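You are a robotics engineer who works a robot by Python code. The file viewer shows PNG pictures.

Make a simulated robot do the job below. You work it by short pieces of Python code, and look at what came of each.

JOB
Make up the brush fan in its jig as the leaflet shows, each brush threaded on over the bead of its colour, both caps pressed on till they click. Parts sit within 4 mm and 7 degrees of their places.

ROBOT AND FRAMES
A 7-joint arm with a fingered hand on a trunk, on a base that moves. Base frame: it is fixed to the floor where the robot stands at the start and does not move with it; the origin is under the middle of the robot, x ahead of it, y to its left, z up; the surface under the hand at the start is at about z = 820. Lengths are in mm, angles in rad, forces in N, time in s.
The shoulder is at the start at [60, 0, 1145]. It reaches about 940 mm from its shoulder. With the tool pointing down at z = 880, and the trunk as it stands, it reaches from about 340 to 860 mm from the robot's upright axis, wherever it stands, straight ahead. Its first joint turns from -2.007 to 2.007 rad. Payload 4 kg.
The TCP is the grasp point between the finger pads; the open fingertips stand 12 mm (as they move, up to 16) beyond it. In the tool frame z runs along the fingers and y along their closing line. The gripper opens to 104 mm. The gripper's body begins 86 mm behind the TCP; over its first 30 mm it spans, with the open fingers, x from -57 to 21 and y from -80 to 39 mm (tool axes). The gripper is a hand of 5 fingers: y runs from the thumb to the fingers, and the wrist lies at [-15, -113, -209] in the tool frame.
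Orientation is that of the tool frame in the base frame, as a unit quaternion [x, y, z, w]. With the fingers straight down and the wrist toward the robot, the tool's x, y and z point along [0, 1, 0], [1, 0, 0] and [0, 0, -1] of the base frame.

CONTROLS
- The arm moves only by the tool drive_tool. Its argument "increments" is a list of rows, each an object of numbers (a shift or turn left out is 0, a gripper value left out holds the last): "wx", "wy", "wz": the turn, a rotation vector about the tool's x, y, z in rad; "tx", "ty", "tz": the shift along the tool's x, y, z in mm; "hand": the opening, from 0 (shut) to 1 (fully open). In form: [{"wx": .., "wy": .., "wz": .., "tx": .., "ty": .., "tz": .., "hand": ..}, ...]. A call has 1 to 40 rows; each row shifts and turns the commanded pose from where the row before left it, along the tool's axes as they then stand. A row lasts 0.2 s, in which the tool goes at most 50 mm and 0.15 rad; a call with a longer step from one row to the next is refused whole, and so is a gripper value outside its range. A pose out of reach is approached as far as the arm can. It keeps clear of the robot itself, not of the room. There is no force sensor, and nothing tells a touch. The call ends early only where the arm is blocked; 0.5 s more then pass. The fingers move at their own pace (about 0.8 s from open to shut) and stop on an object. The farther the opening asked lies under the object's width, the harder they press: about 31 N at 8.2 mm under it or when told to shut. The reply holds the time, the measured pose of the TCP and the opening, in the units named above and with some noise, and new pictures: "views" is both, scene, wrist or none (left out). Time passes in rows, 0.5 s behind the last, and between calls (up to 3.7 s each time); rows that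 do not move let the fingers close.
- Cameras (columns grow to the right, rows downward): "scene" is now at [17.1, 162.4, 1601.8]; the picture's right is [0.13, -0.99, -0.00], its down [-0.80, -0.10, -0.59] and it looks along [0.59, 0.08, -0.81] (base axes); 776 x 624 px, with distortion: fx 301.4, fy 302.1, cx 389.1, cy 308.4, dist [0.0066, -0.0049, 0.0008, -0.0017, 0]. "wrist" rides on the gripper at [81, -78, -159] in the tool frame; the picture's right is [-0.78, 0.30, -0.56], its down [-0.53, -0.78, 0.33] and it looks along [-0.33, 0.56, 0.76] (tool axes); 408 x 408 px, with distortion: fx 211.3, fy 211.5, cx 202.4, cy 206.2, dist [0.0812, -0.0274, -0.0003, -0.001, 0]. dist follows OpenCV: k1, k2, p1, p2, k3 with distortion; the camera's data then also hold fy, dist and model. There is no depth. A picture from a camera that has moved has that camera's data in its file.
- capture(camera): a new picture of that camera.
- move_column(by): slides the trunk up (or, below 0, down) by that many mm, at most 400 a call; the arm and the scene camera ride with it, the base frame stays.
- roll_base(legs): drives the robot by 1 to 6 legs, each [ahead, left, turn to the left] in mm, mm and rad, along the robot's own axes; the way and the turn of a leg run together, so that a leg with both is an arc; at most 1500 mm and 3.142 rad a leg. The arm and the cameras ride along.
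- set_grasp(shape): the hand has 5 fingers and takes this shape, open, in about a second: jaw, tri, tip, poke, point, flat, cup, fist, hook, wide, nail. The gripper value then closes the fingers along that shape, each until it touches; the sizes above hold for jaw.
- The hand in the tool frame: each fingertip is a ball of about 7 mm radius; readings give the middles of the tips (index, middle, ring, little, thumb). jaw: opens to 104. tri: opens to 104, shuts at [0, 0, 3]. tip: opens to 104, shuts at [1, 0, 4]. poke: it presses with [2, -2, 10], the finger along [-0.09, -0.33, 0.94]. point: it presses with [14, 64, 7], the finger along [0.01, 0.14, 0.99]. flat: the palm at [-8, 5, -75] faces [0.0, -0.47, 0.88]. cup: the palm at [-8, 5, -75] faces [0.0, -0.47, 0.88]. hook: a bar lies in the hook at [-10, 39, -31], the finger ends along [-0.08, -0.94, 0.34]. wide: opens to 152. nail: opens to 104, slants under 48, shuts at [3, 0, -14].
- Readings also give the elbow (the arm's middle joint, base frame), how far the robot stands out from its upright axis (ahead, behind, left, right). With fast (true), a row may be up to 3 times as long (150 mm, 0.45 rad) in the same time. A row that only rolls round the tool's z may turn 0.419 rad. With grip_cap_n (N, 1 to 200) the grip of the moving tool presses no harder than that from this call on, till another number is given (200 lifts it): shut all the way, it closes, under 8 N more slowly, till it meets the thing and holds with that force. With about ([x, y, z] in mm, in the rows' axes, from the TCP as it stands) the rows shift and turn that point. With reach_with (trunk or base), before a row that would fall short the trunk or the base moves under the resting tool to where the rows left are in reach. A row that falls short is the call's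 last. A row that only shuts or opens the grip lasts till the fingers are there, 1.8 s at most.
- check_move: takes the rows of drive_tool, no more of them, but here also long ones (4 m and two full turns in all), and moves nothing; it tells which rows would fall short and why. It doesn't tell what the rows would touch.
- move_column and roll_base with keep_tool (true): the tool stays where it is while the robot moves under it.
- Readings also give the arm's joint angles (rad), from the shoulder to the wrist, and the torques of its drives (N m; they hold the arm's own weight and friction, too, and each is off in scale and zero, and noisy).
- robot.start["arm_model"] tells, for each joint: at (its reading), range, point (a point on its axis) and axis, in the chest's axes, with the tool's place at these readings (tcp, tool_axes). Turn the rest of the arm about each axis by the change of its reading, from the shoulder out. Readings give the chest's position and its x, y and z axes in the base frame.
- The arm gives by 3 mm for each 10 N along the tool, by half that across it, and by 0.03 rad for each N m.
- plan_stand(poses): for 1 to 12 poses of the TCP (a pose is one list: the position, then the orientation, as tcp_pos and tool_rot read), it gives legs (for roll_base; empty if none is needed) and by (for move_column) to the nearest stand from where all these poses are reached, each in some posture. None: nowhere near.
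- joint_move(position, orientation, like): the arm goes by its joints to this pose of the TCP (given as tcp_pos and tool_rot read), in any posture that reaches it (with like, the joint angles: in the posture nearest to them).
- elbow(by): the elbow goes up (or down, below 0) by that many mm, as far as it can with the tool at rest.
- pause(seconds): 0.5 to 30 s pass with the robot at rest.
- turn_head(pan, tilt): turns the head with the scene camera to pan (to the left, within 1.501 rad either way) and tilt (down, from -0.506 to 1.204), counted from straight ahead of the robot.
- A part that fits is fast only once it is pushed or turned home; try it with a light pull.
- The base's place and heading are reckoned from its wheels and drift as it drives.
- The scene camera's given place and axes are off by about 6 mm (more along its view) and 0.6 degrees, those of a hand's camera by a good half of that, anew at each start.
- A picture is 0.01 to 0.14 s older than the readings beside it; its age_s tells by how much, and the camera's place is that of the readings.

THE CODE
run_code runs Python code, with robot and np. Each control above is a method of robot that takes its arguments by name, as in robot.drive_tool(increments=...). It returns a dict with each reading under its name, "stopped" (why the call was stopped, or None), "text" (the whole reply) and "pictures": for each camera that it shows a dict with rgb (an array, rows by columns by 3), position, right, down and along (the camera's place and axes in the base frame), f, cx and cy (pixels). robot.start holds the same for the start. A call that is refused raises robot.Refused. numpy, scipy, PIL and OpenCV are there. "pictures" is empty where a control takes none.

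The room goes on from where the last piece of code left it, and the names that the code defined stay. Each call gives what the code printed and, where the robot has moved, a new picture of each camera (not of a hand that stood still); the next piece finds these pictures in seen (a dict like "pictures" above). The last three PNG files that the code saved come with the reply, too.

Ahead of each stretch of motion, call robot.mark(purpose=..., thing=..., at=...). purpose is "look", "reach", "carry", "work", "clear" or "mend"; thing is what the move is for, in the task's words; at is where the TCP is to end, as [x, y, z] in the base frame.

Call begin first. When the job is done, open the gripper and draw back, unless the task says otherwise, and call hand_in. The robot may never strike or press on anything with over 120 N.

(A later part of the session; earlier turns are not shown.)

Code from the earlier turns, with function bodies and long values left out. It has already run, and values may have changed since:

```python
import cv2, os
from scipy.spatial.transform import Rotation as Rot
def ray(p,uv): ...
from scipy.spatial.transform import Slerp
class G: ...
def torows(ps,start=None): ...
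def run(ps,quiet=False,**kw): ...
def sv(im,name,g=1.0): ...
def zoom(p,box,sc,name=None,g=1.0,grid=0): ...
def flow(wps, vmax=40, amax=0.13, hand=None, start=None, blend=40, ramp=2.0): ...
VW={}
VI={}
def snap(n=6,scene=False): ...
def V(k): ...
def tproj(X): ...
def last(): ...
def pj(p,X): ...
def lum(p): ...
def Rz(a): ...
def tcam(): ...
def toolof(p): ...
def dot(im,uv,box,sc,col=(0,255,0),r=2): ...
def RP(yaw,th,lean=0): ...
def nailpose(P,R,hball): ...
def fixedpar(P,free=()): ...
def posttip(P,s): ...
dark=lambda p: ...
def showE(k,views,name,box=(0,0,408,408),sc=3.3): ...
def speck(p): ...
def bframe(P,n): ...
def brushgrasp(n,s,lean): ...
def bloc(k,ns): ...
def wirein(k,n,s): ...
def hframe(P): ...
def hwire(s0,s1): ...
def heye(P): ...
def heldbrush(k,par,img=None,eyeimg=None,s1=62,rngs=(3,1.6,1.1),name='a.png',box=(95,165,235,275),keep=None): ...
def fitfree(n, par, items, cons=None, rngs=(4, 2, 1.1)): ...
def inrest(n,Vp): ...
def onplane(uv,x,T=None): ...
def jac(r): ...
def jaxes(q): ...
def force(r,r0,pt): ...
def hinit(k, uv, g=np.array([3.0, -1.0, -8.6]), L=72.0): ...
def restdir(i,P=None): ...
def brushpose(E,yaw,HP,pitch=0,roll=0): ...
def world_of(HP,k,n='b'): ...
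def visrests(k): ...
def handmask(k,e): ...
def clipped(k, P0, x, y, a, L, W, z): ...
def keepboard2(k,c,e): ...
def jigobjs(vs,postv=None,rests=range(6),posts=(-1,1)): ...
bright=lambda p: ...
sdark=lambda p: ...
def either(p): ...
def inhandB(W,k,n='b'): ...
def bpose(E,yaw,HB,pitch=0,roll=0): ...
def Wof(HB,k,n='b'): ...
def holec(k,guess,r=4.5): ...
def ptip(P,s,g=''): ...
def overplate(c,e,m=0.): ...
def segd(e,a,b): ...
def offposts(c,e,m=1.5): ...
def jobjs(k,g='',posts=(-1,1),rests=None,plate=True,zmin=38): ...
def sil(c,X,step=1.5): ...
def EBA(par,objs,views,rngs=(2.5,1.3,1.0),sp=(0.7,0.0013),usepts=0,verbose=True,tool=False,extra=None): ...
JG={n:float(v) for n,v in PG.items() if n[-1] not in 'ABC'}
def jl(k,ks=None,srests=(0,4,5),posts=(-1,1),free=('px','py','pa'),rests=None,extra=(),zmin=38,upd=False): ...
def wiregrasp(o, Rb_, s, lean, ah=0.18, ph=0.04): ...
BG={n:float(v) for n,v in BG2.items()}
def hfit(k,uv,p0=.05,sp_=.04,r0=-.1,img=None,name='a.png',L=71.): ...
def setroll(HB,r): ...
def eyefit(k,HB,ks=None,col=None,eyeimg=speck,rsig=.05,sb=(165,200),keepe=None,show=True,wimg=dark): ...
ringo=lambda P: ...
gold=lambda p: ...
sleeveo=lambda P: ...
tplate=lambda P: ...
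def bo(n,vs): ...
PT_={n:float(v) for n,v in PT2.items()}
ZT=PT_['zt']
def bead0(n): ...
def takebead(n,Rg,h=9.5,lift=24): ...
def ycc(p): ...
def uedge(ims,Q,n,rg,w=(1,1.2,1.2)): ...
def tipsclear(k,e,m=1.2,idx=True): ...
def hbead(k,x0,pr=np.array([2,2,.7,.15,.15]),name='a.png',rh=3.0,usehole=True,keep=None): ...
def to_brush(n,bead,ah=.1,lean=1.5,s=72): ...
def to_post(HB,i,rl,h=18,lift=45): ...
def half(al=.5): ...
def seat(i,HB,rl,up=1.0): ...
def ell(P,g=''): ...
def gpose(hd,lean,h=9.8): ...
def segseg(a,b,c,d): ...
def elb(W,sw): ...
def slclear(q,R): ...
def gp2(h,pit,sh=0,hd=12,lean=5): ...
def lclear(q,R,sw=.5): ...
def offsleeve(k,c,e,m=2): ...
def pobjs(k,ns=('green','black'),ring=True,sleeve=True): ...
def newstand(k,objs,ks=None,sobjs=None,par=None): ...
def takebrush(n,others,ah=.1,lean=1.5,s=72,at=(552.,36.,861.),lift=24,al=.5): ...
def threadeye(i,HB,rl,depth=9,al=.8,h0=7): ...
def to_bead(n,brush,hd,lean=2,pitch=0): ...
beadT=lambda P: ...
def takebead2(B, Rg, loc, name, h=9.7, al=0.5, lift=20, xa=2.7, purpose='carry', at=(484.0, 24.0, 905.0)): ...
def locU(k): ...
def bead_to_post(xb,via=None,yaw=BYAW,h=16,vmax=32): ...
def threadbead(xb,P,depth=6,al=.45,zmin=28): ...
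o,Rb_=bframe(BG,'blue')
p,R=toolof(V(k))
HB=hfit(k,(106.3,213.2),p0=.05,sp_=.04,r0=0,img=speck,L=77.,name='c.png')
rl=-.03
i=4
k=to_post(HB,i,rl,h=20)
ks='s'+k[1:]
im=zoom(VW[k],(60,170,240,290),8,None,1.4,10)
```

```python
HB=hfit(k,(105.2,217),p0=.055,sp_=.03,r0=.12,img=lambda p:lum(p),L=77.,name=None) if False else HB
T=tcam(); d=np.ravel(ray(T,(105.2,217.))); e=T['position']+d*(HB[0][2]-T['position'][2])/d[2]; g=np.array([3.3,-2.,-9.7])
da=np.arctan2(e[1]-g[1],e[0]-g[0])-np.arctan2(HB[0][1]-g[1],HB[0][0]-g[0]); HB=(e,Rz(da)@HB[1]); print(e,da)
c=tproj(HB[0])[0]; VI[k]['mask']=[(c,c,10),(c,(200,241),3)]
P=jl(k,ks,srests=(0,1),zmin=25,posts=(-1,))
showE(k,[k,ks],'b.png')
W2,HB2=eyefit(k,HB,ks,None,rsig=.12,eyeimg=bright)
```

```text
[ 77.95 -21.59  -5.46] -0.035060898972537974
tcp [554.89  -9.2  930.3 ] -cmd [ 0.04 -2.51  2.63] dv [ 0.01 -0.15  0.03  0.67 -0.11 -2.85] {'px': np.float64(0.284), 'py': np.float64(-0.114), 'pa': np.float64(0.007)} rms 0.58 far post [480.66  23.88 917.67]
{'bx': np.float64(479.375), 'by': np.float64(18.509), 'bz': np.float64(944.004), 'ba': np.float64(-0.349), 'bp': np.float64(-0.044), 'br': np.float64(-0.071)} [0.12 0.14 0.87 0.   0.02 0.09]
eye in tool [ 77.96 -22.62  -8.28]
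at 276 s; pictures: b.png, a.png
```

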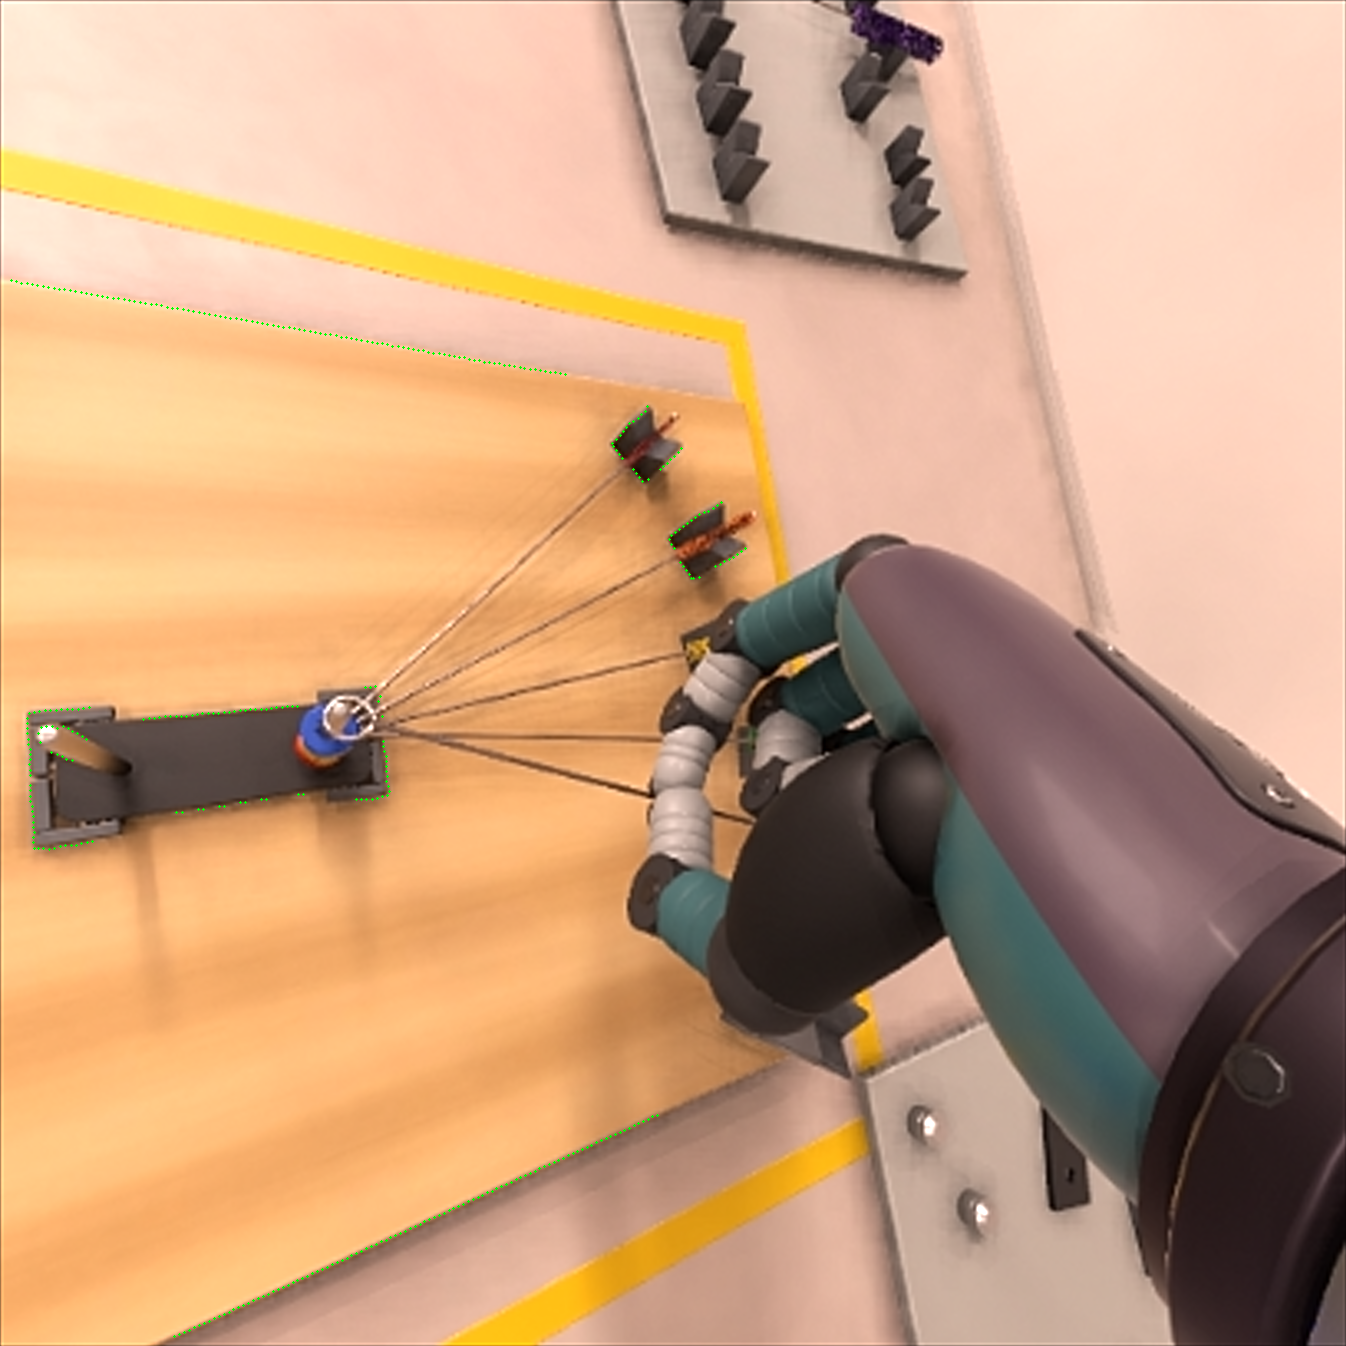

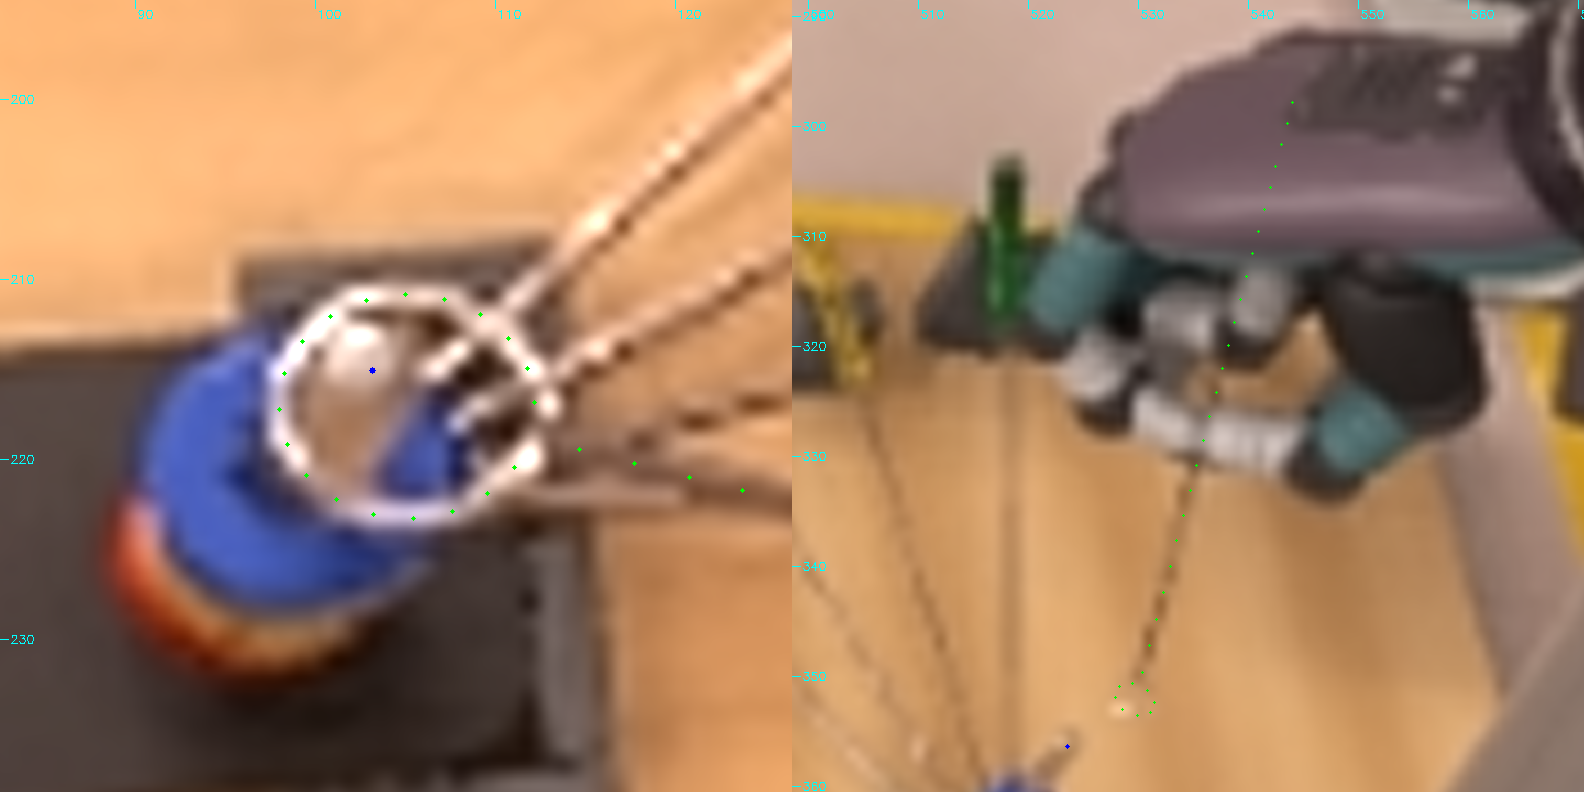

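```python
HB=HB2; JG.update({n:P[n] for n in ('px','py','pa')}); PFn=posttip(JG,1); rl=-.02
half(.45); a=bpose(PFn+[0,0,11],restdir(4,PFn),HB,roll=rl); print(a)
run(flow([a],vmax=7,amax=.05,ramp=2))
snap(n=8,scene=True); k=last(); ks='s'+k[1:]; c=tproj(HB[0])[0]; VI[k]['mask']=[(c,c,10),(c,(200,241),3)]
P=jl(k,ks,srests=(0,1),zmin=25,posts=(-1,))
W2,HB2=eyefit(k,HB,ks,None,rsig=.08,eyeimg=bright)
```

```text
(array([555.67,  -6.6 , 918.51]), array([[-0.79,  0.6 , -0.07],
       [ 0.61,  0.79, -0.11],
       [-0.01, -0.13, -0.99]]))
t 276.8 stop None tcp [557.9, -6.8, 919.9] gap 0.1 q [0.524, 0.712, -0.068, 1.731, 0.806, 0.817, -2.098] tq [0.43, -24.25, 0.38, -3.88, 0.55, 0.25, -0.03]
   meas-cmd [ 2.23 -0.2   1.39] rot [-5.02 -1.98  5.4 ] mrad; chest [73.6, 163.7, 1144.1]
view w110
tcp [556.32  -6.07 918.67] -cmd [0.66 0.53 0.16] dv [-0.83 -0.86  0.14  0.38 -0.03 -2.56] {'px': np.float64(-0.082), 'py': np.float64(0.087), 'pa': np.float64(-0.003)} rms 0.58 far post [480.58  23.89 917.67]
{'bx': np.float64(481.207), 'by': np.float64(24.154), 'bz': np.float64(928.799), 'ba': np.float64(-0.385), 'bp': np.float64(-0.006), 'br': np.float64(-0.034)} [0.14 0.15 0.78 0.   0.02 0.07]
eye in tool [ 77.93 -22.7   -8.41]
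at 277 s; pictures: scene, wrist, a.png
```

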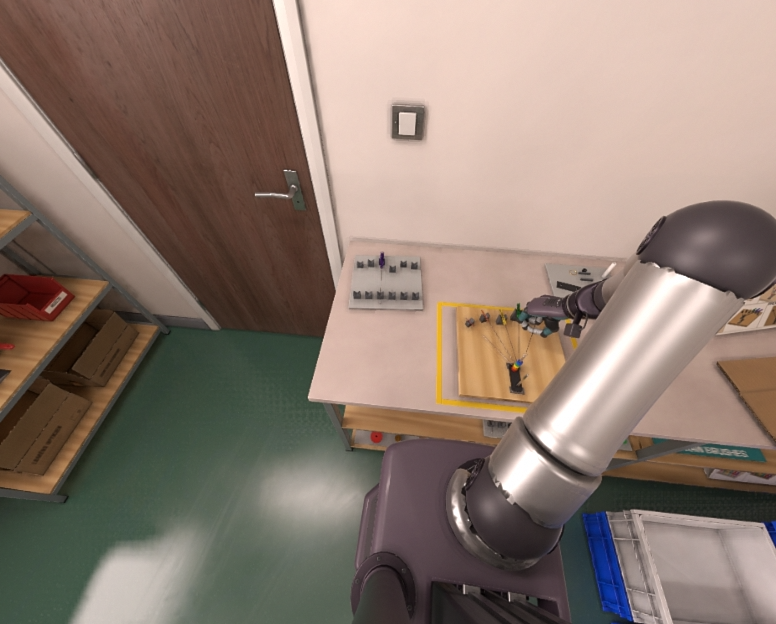

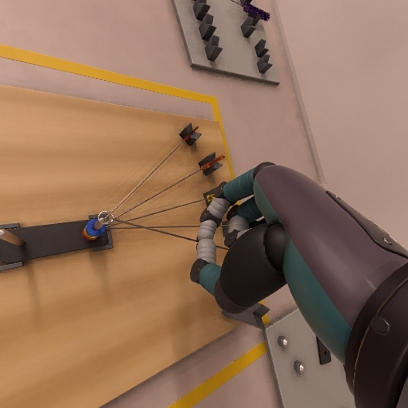

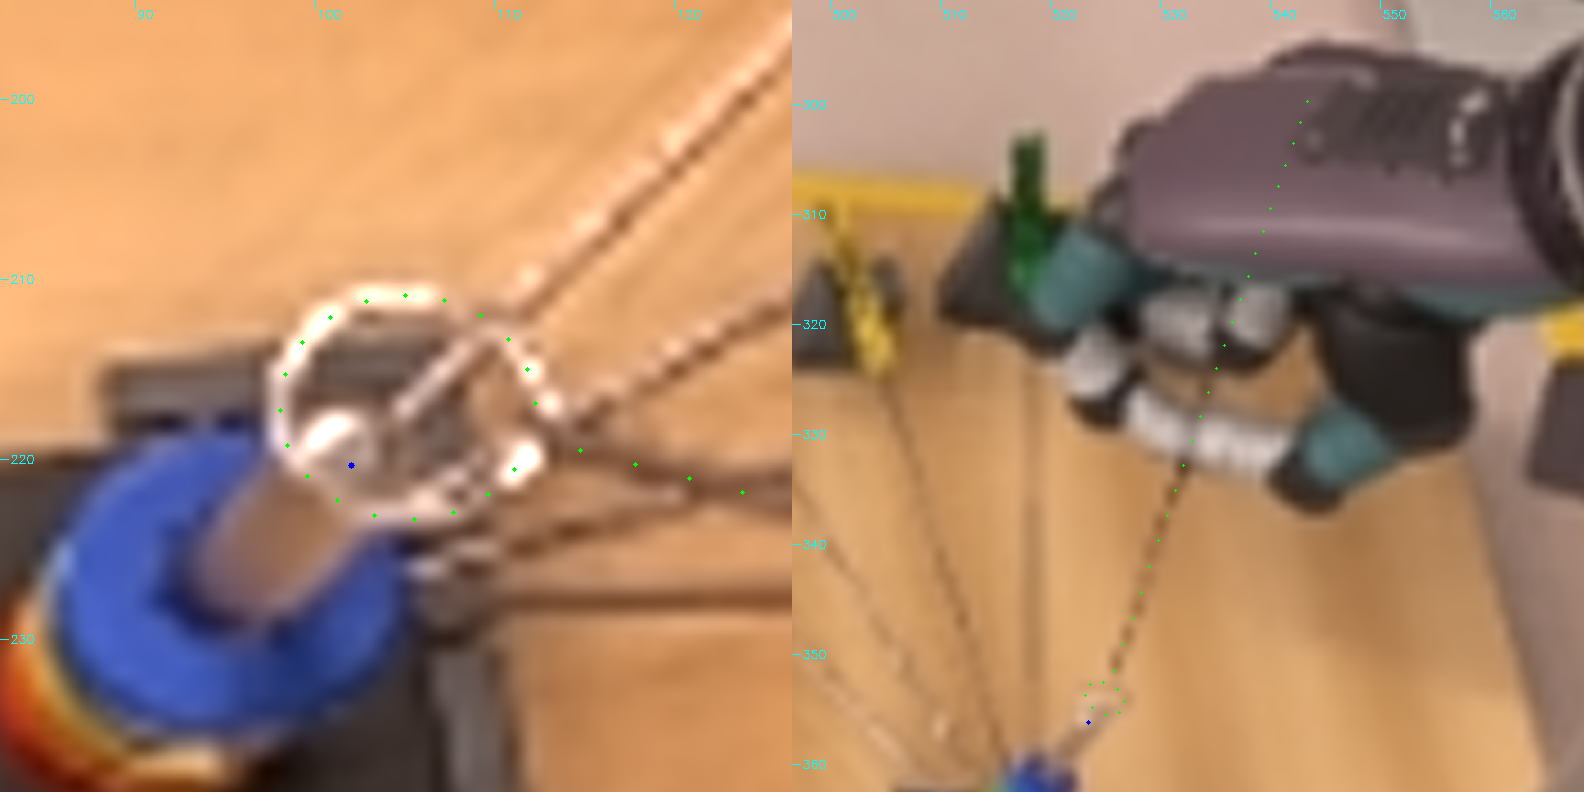

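```python
HB=HB2; JG.update({n:P[n] for n in ('px','py','pa')}); PFn=posttip(JG,1)
threadeye(4,HB,-.02,h0=5.5)
```

```text
t 278.8 stop None tcp [554.9, -8.2, 899.3] gap 0.1 q [0.534, 0.754, -0.066, 1.735, 0.853, 0.794, -2.152] tq [0.21, -24.59, 0.52, -3.55, 0.53, 0.32, -0.04]
   meas-cmd [-0.78 -1.65  0.24] rot [ 1.12  2.95 -1.57] mrad; chest [71.7, 162.4, 1145.1]
view w111
tcp [555.03  -6.98 899.19] -cmd [-0.65 -0.43  0.12] dv [-0.43 -0.65  0.    0.54  0.27 -0.89] {'px': np.float64(-0.084), 'py': np.float64(0.06), 'pa': np.float64(0.0)} rms 0.47 far post [480.5   23.96 917.67]
eye [480.1   23.77 909.11] post [480.58  23.89 917.67]
at 279 s; pictures: scene, wrist, a.png
```

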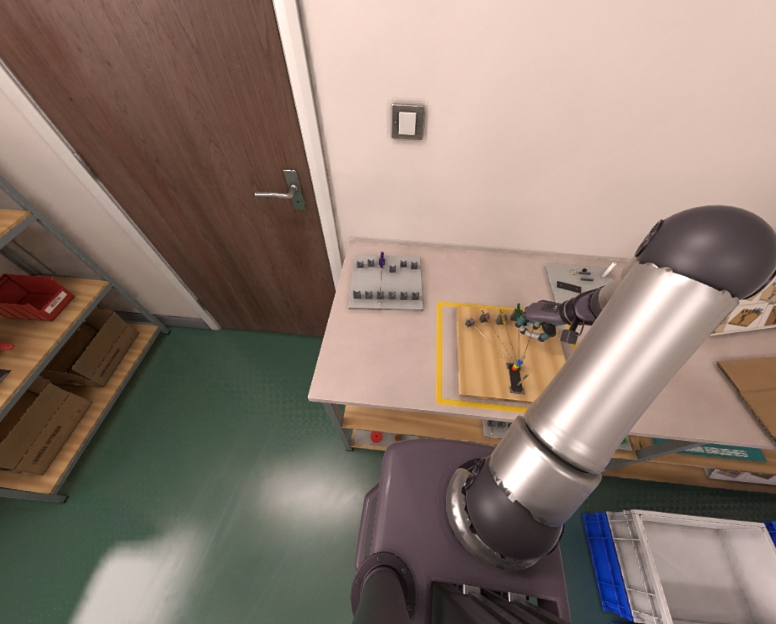

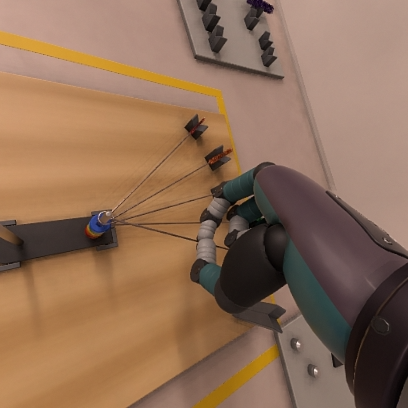

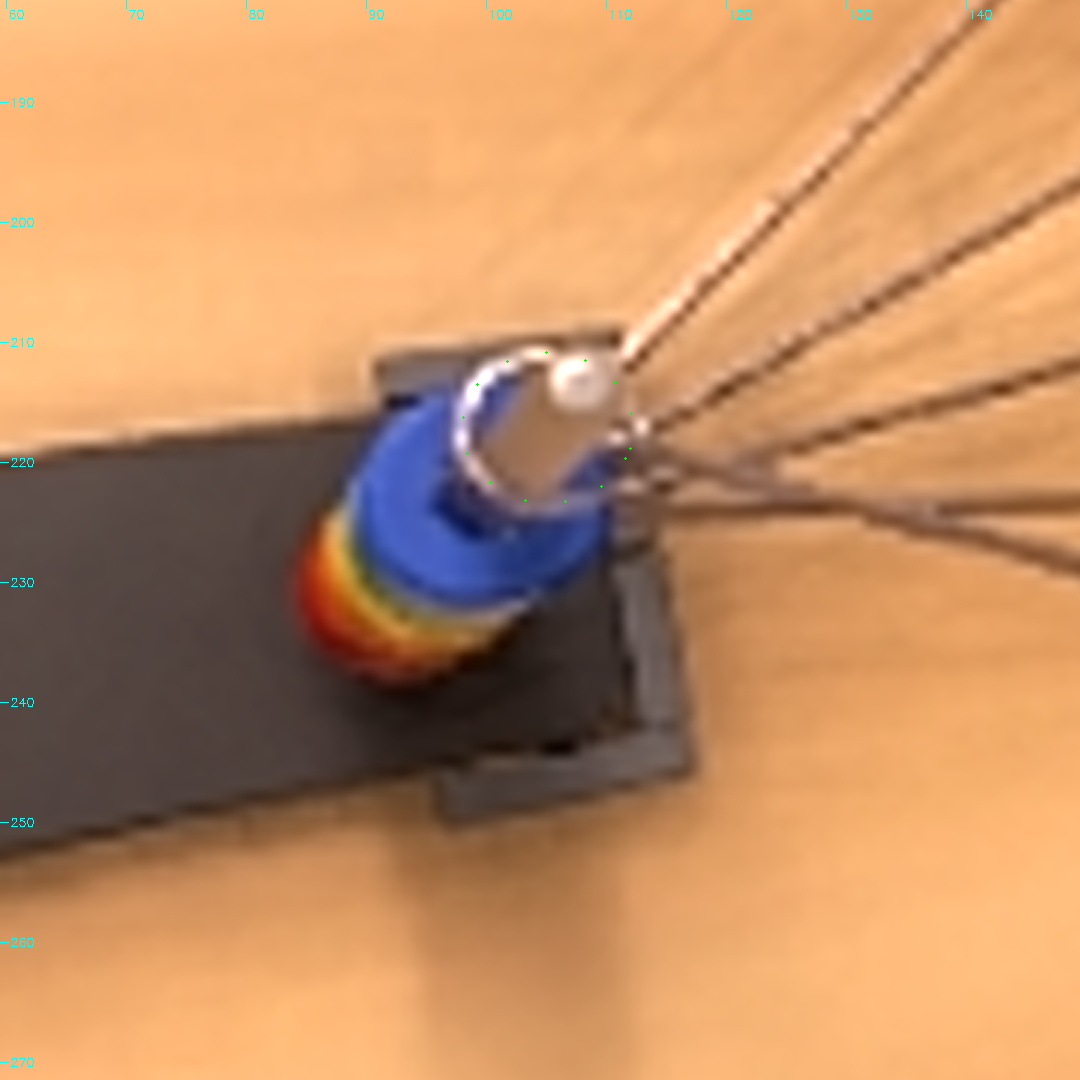

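```python
half(.85); seat(4,HB,-.02)
```

```text
t 280.1 stop None tcp [555.7, -6.8, 879.7] gap 0.1 q [0.553, 0.796, -0.042, 1.733, 0.878, 0.757, -2.197] tq [0.36, -25.09, 0.64, -3.37, 0.5, 0.34, -0.03]
   meas-cmd [ 0.02 -0.25 -1.29] rot [ 1.08 -3.37 -1.24] mrad; chest [71.7, 162.4, 1145.1]
view w112
(array([ 0.24, -0.04, -0.48]), 0.7335418654150518)
tcp [555.67  -6.73 880.47] -cmd [-0.01 -0.18 -0.53] dv [-0.1  -0.63 -0.17  1.17  0.93 -2.62] {'px': np.float64(-0.004), 'py': np.float64(0.119), 'pa': np.float64(-0.001)} rms 0.44 far post [480.58  23.98 917.67]
eye [480.66  24.   889.89]
at 280 s; pictures: scene, wrist, a.png, b.png
```

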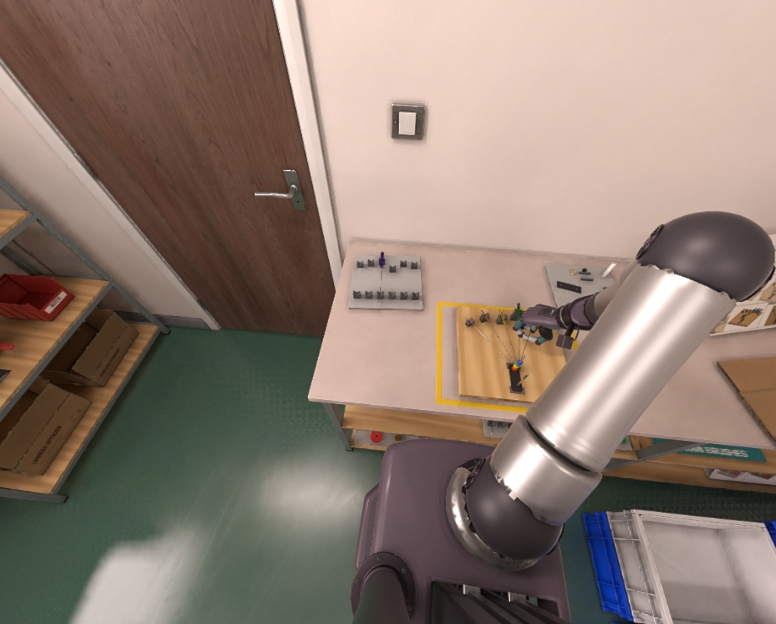

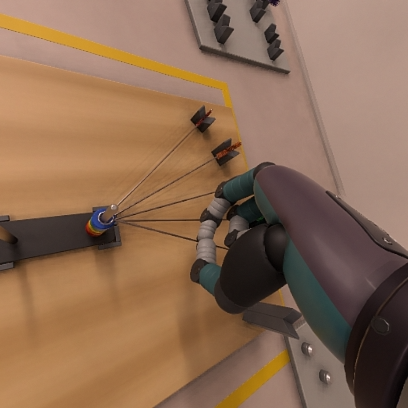

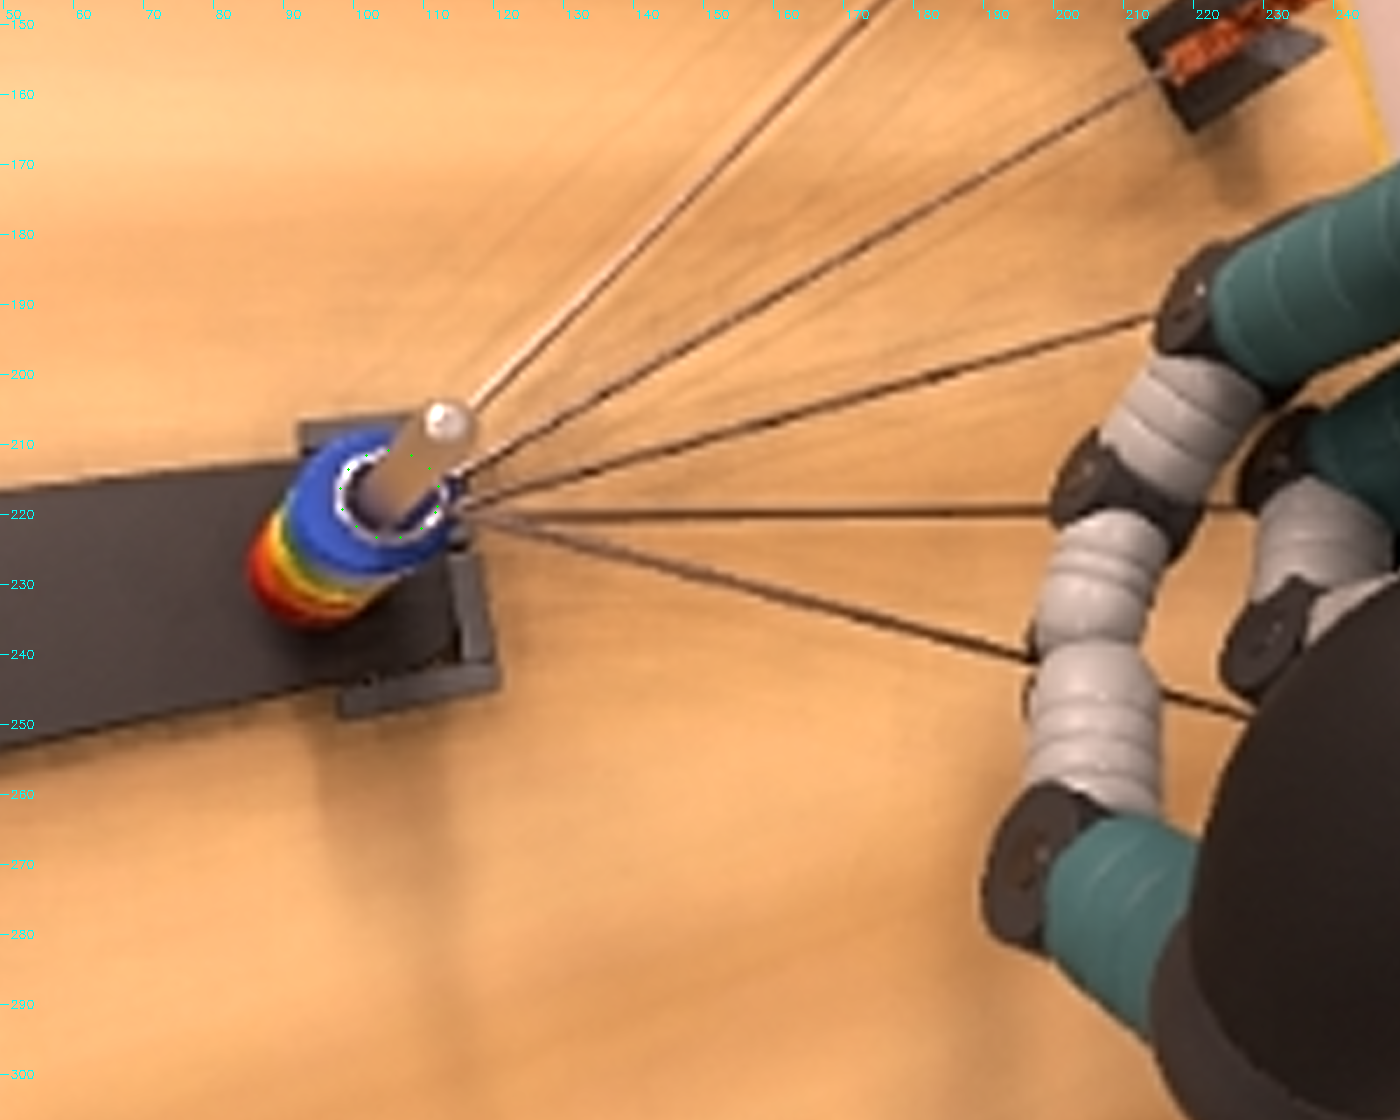

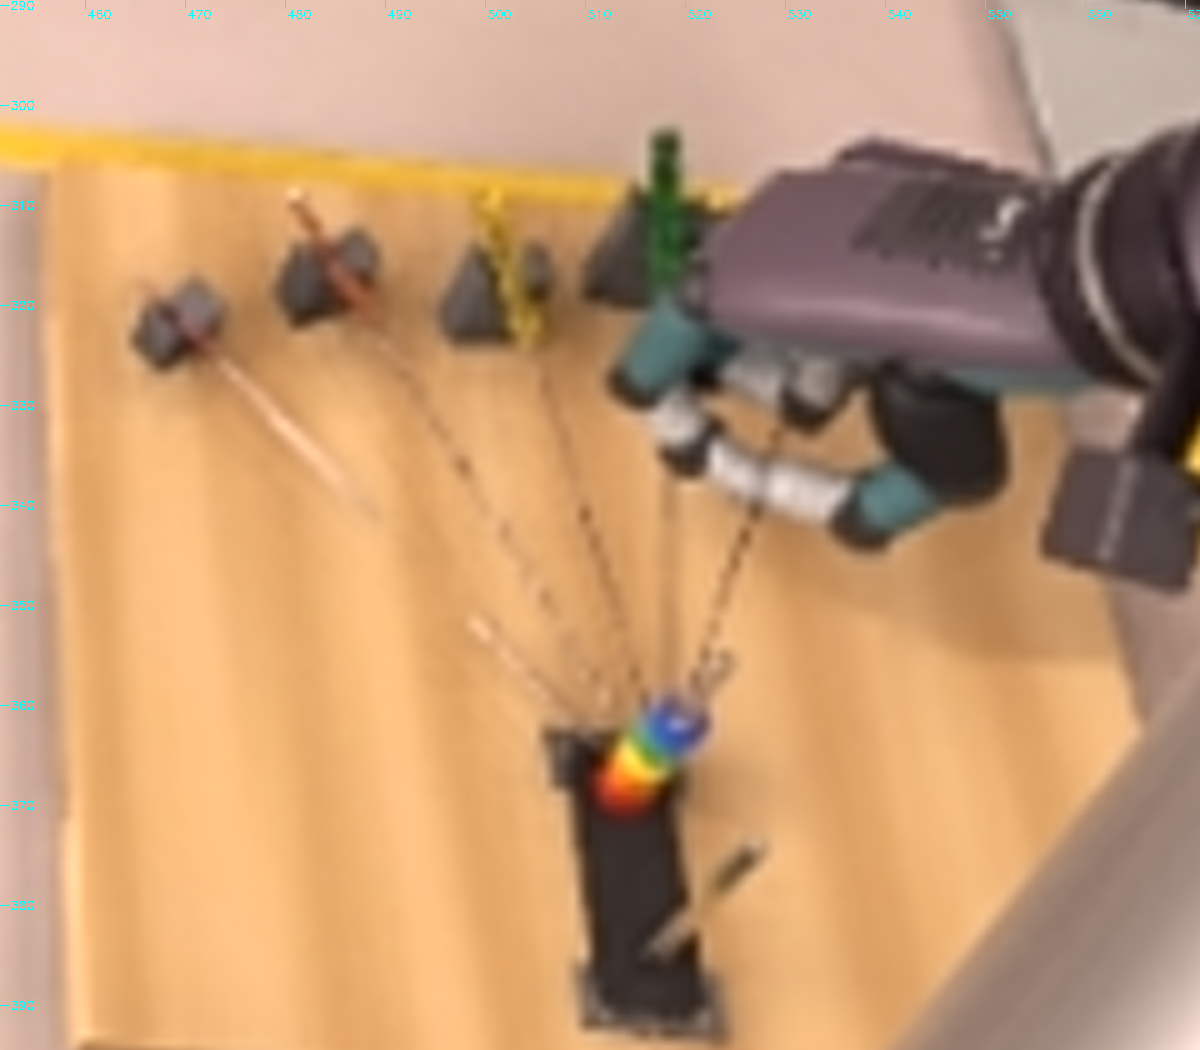

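```python
def to_bead(n,brush,hd,lean=2,pitch=0,op=.13):
    Rg=RP(np.radians(hd),np.radians(pitch),np.radians(lean)); qg=nailpose(bead0(n),Rg,ZT+9.5)
    t=robot.check_move(increments=torows([(qg+[0,0,60],Rg,.24),(qg-[0,0,2],Rg,.24)]))['text']; print(qg,t[:80]); assert t.startswith('every')
    p0=G.cp.copy(); R0_=G.cR.copy(); Rm=Slerp([0,1],Rot.from_matrix([R0_,Rg]))
    robot.mark(purpose='clear',thing=brush+' brush',at=[float(v) for v in p0+[0,0,40]])
    run([(p0,R0_,op)],quiet=True)
    robot.mark(purpose='reach',thing=n+' bead',at=[float(v) for v in qg])
    z=max(945,p0[2]+55)
    run(flow([(np.r_[p0[:2],p0[2]+42],R0_,op),(np.r_[p0[:2]+[25,-55],z],Rm(.2).as_matrix(),.24),(qg+[-25,45,105],Rm(.85).as_matrix(),.24),(qg+[0,0,50],Rg,.24),(qg+[0,0,16],Rg,.24)],vmax=40,blend=22,ramp=2.5))
    snap(n=6,scene=True); return last(),Rg
k,Rg=to_bead('purple','blue',-15)
def locP(n,others=()):
    def f(k):
        par=fixedpar(PT_); par[n+'x']=(PT_[n+'x'],.5); par[n+'y']=(PT_[n+'y'],.5)
        P=EBA(par,[(tplate,dark,[k],None),bo(n,[k])]+list(o(k) for o in others),[k],rngs=(3.5,1.8,1.1),sp=(1.2,.0015)); return np.array([P[n+'x'],P[n+'y'],ZT])
    return f
B=locP('purple',[lambda k:(sleeveo,bright,[k],None)])(k); print(G.cp)
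showE(k,[k],'a.png'); zoom(VW['s'+k[1:]],(455,290,575,400),9,'b.png',1.2,10)
```

```text
[ 715.14 -302.22  824.71] every row is in reach
fingertips at the last pose, as now bent (base frame): [[7
t 285.7 stop None tcp [715.2, -302.4, 841.6] gap 25.1 q [0.665, 1.363, -0.311, 0.749, 1.066, 0.614, -1.143] tq [-0.51, -37.41, -0.59, -5.75, 0.53, -0.43, -0.03]
   meas-cmd [ 0.06 -0.18  0.89] rot [ 4.17 -2.73  3.7 ] mrad; chest [72.9, 161.8, 1144.2]
view w113
{'purplex': 714.163, 'purpley': -299.216} rms 0.8372005440131428
w113 dv [ 0.31 -1.89  0.71  1.22 -0.49 -2.74] [ 714.57 -302.31  842.47]
[ 715.14 -302.22  840.71]
at 286 s; pictures: scene, wrist, a.png, b.png
```

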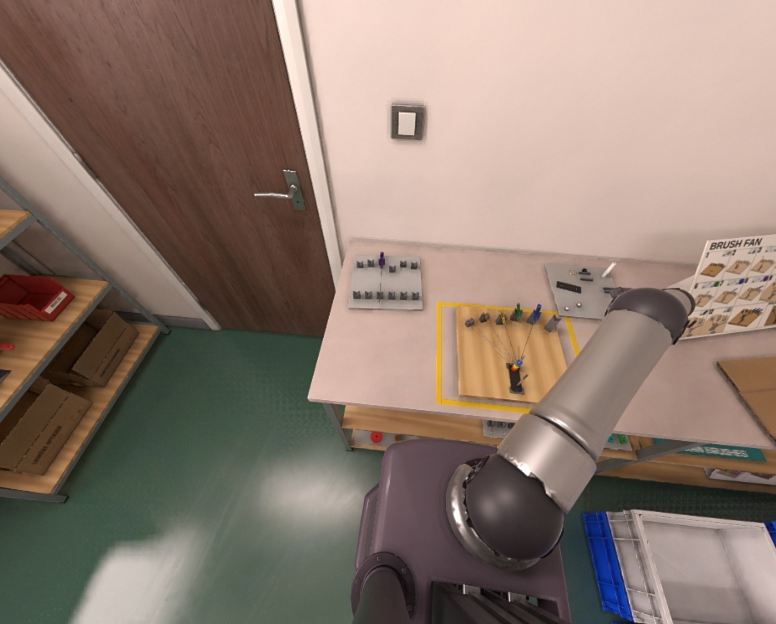

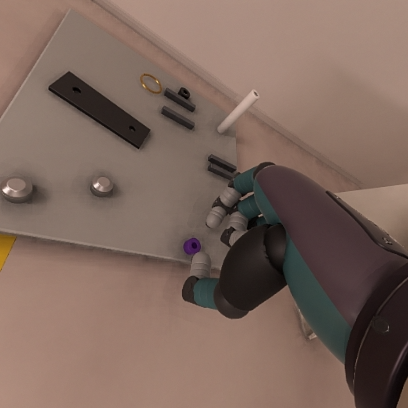

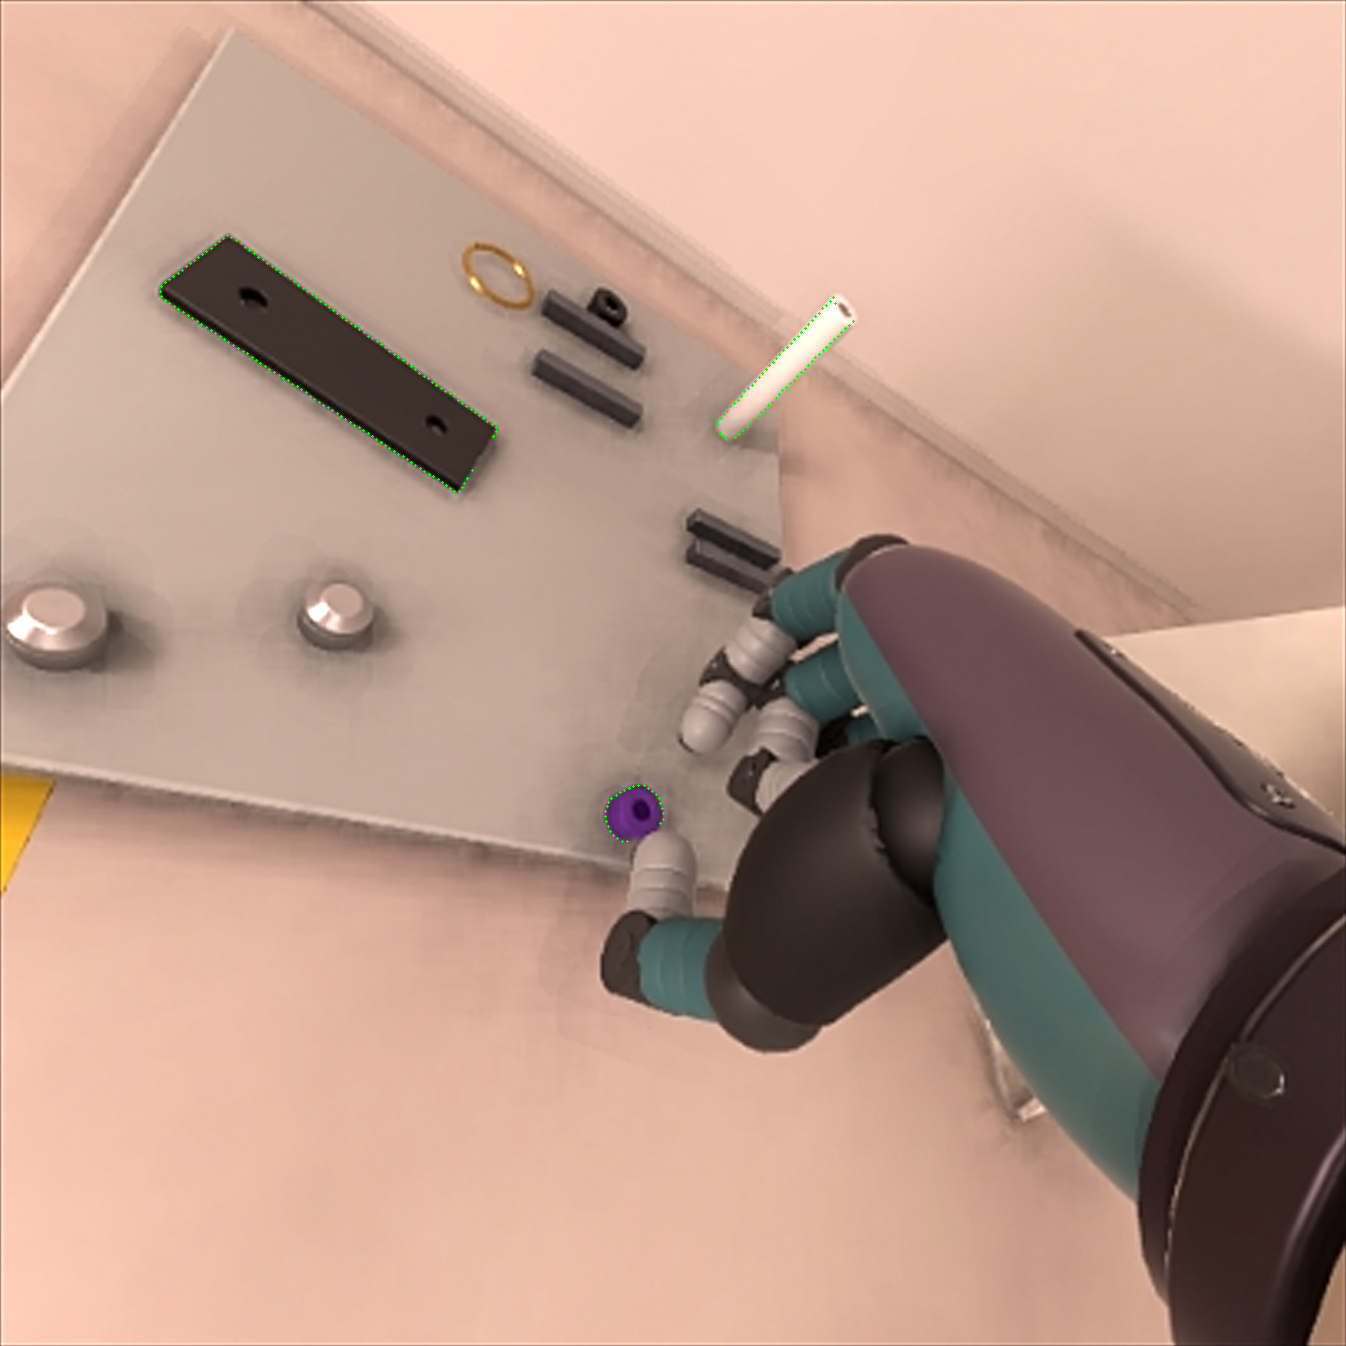

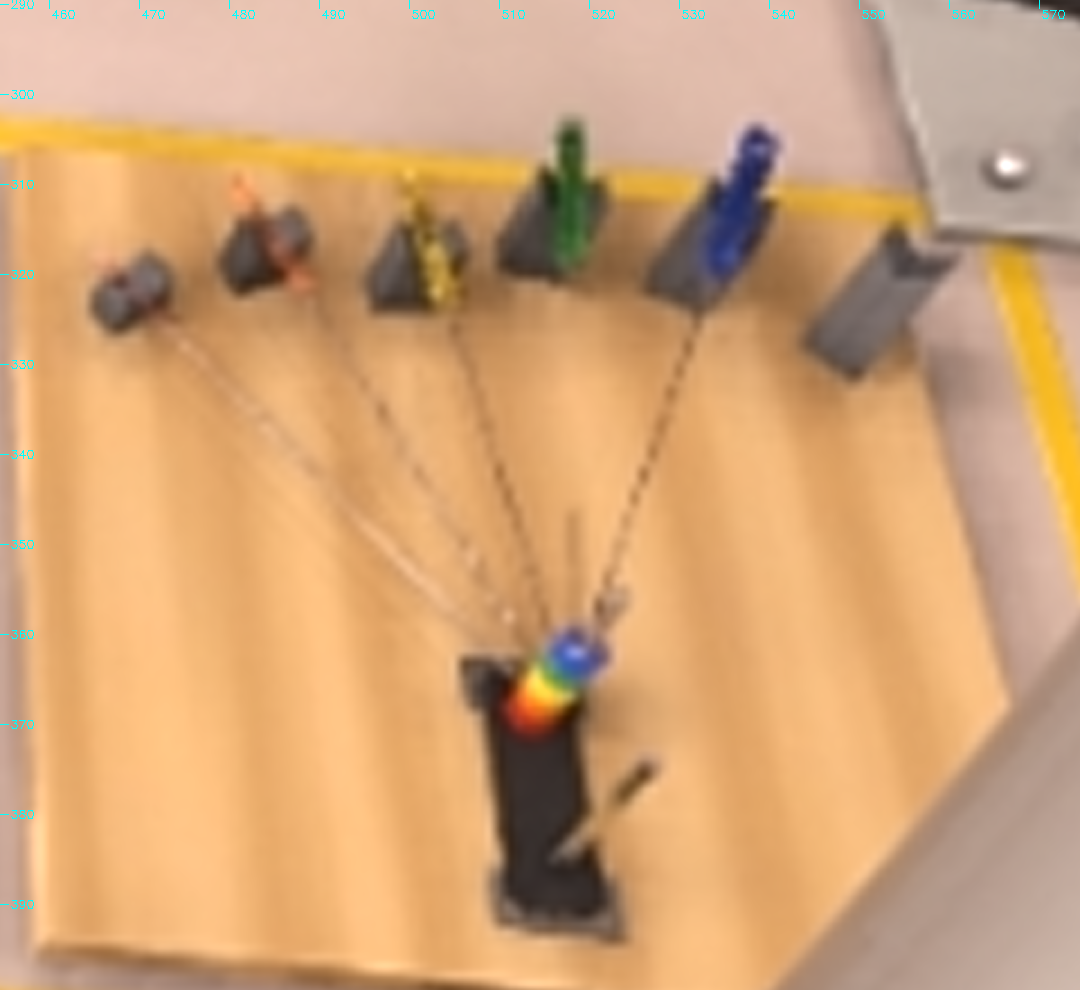

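```python
ims=[]
for q in ('w113','w93','w99','w112'):
    row=[]
    for X in ([721,-172,835],[741.5,-214.5,835]):
        c=pj(V(q),X)[0]; w_=22 if q in('w113','w93') else 12; box=(int(c[0])-w_,int(c[1])-w_,int(c[0])+w_,int(c[1])+w_); row.append(cv2.resize(zoom(VW[q],box,200/w_,None,1.5,10),(400,400)))
    ims.append(np.vstack(row))
sv(np.hstack(ims),'a.png')
print([ (q,np.round(VI[q]['r']['tcp_pos'])) for q in VW if q[0]=='w' and VI[q]['r'] is not None and VI[q]['r']['tcp_pos'][1]<-150])
```

```text
[('w0', array([ 335., -334., 1138.])), ('w2', array([ 705., -554., 1146.])), ('w3', array([ 705., -554., 1146.])), ('w4', array([ 735., -284., 1024.])), ('w5', array([ 766., -303.,  935.])), ('w6', array([ 770., -305.,  902.])), ('w7', array([ 768., -304.,  902.])), ('w8', array([ 796., -303.,  930.])), ('w9', array([ 798., -302.,  901.])), ('w10', array([ 798., -302.,  901.])), ('w11', array([ 700., -266., 1005.])), ('w20', array([ 889., -296.,  875.])), ('w21', array([ 891., -296.,  841.])), ('w22', array([ 895., -296.,  841.])), ('w23', array([ 875., -284.,  920.])), ('w24', array([ 889., -297.,  888.])), ('w25', array([ 893., -305.,  829.])), ('w26', array([ 894., -307.,  827.])), ('w27', array([ 897., -305.,  828.])), ('w28', array([ 895., -308.,  848.])), ('w48', array([ 715., -209.,  838.])), ('w49', array([ 716., -208.,  849.])), ('w59', array([ 904., -190.,  840.])), ('w60', array([ 904., -191.,  848.])), ('w75', array([ 601., -220.,  951.])), ('w76', array([ 925., -350.,  898.])), ('w77', array([ 924., -345.,  840.])), ('w78', array([ 922., -345.,  843.])), ('w79', array([ 925., -349.,  907.])), ('w93', array([ 726., -262.,  843.])), ('w94', array([ 721., -264.,  847.])), ('w98', array([ 406., -260., 1030.])), ('w99', array([ 509., -299.,  833.])), ('w100', array([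 506., -297.,  817.])), ('w101', array([ 508., -296.,  834.])), ('w113', array([ 715., -302.,  842.]))]
at 286 s; pictures: a.png
```

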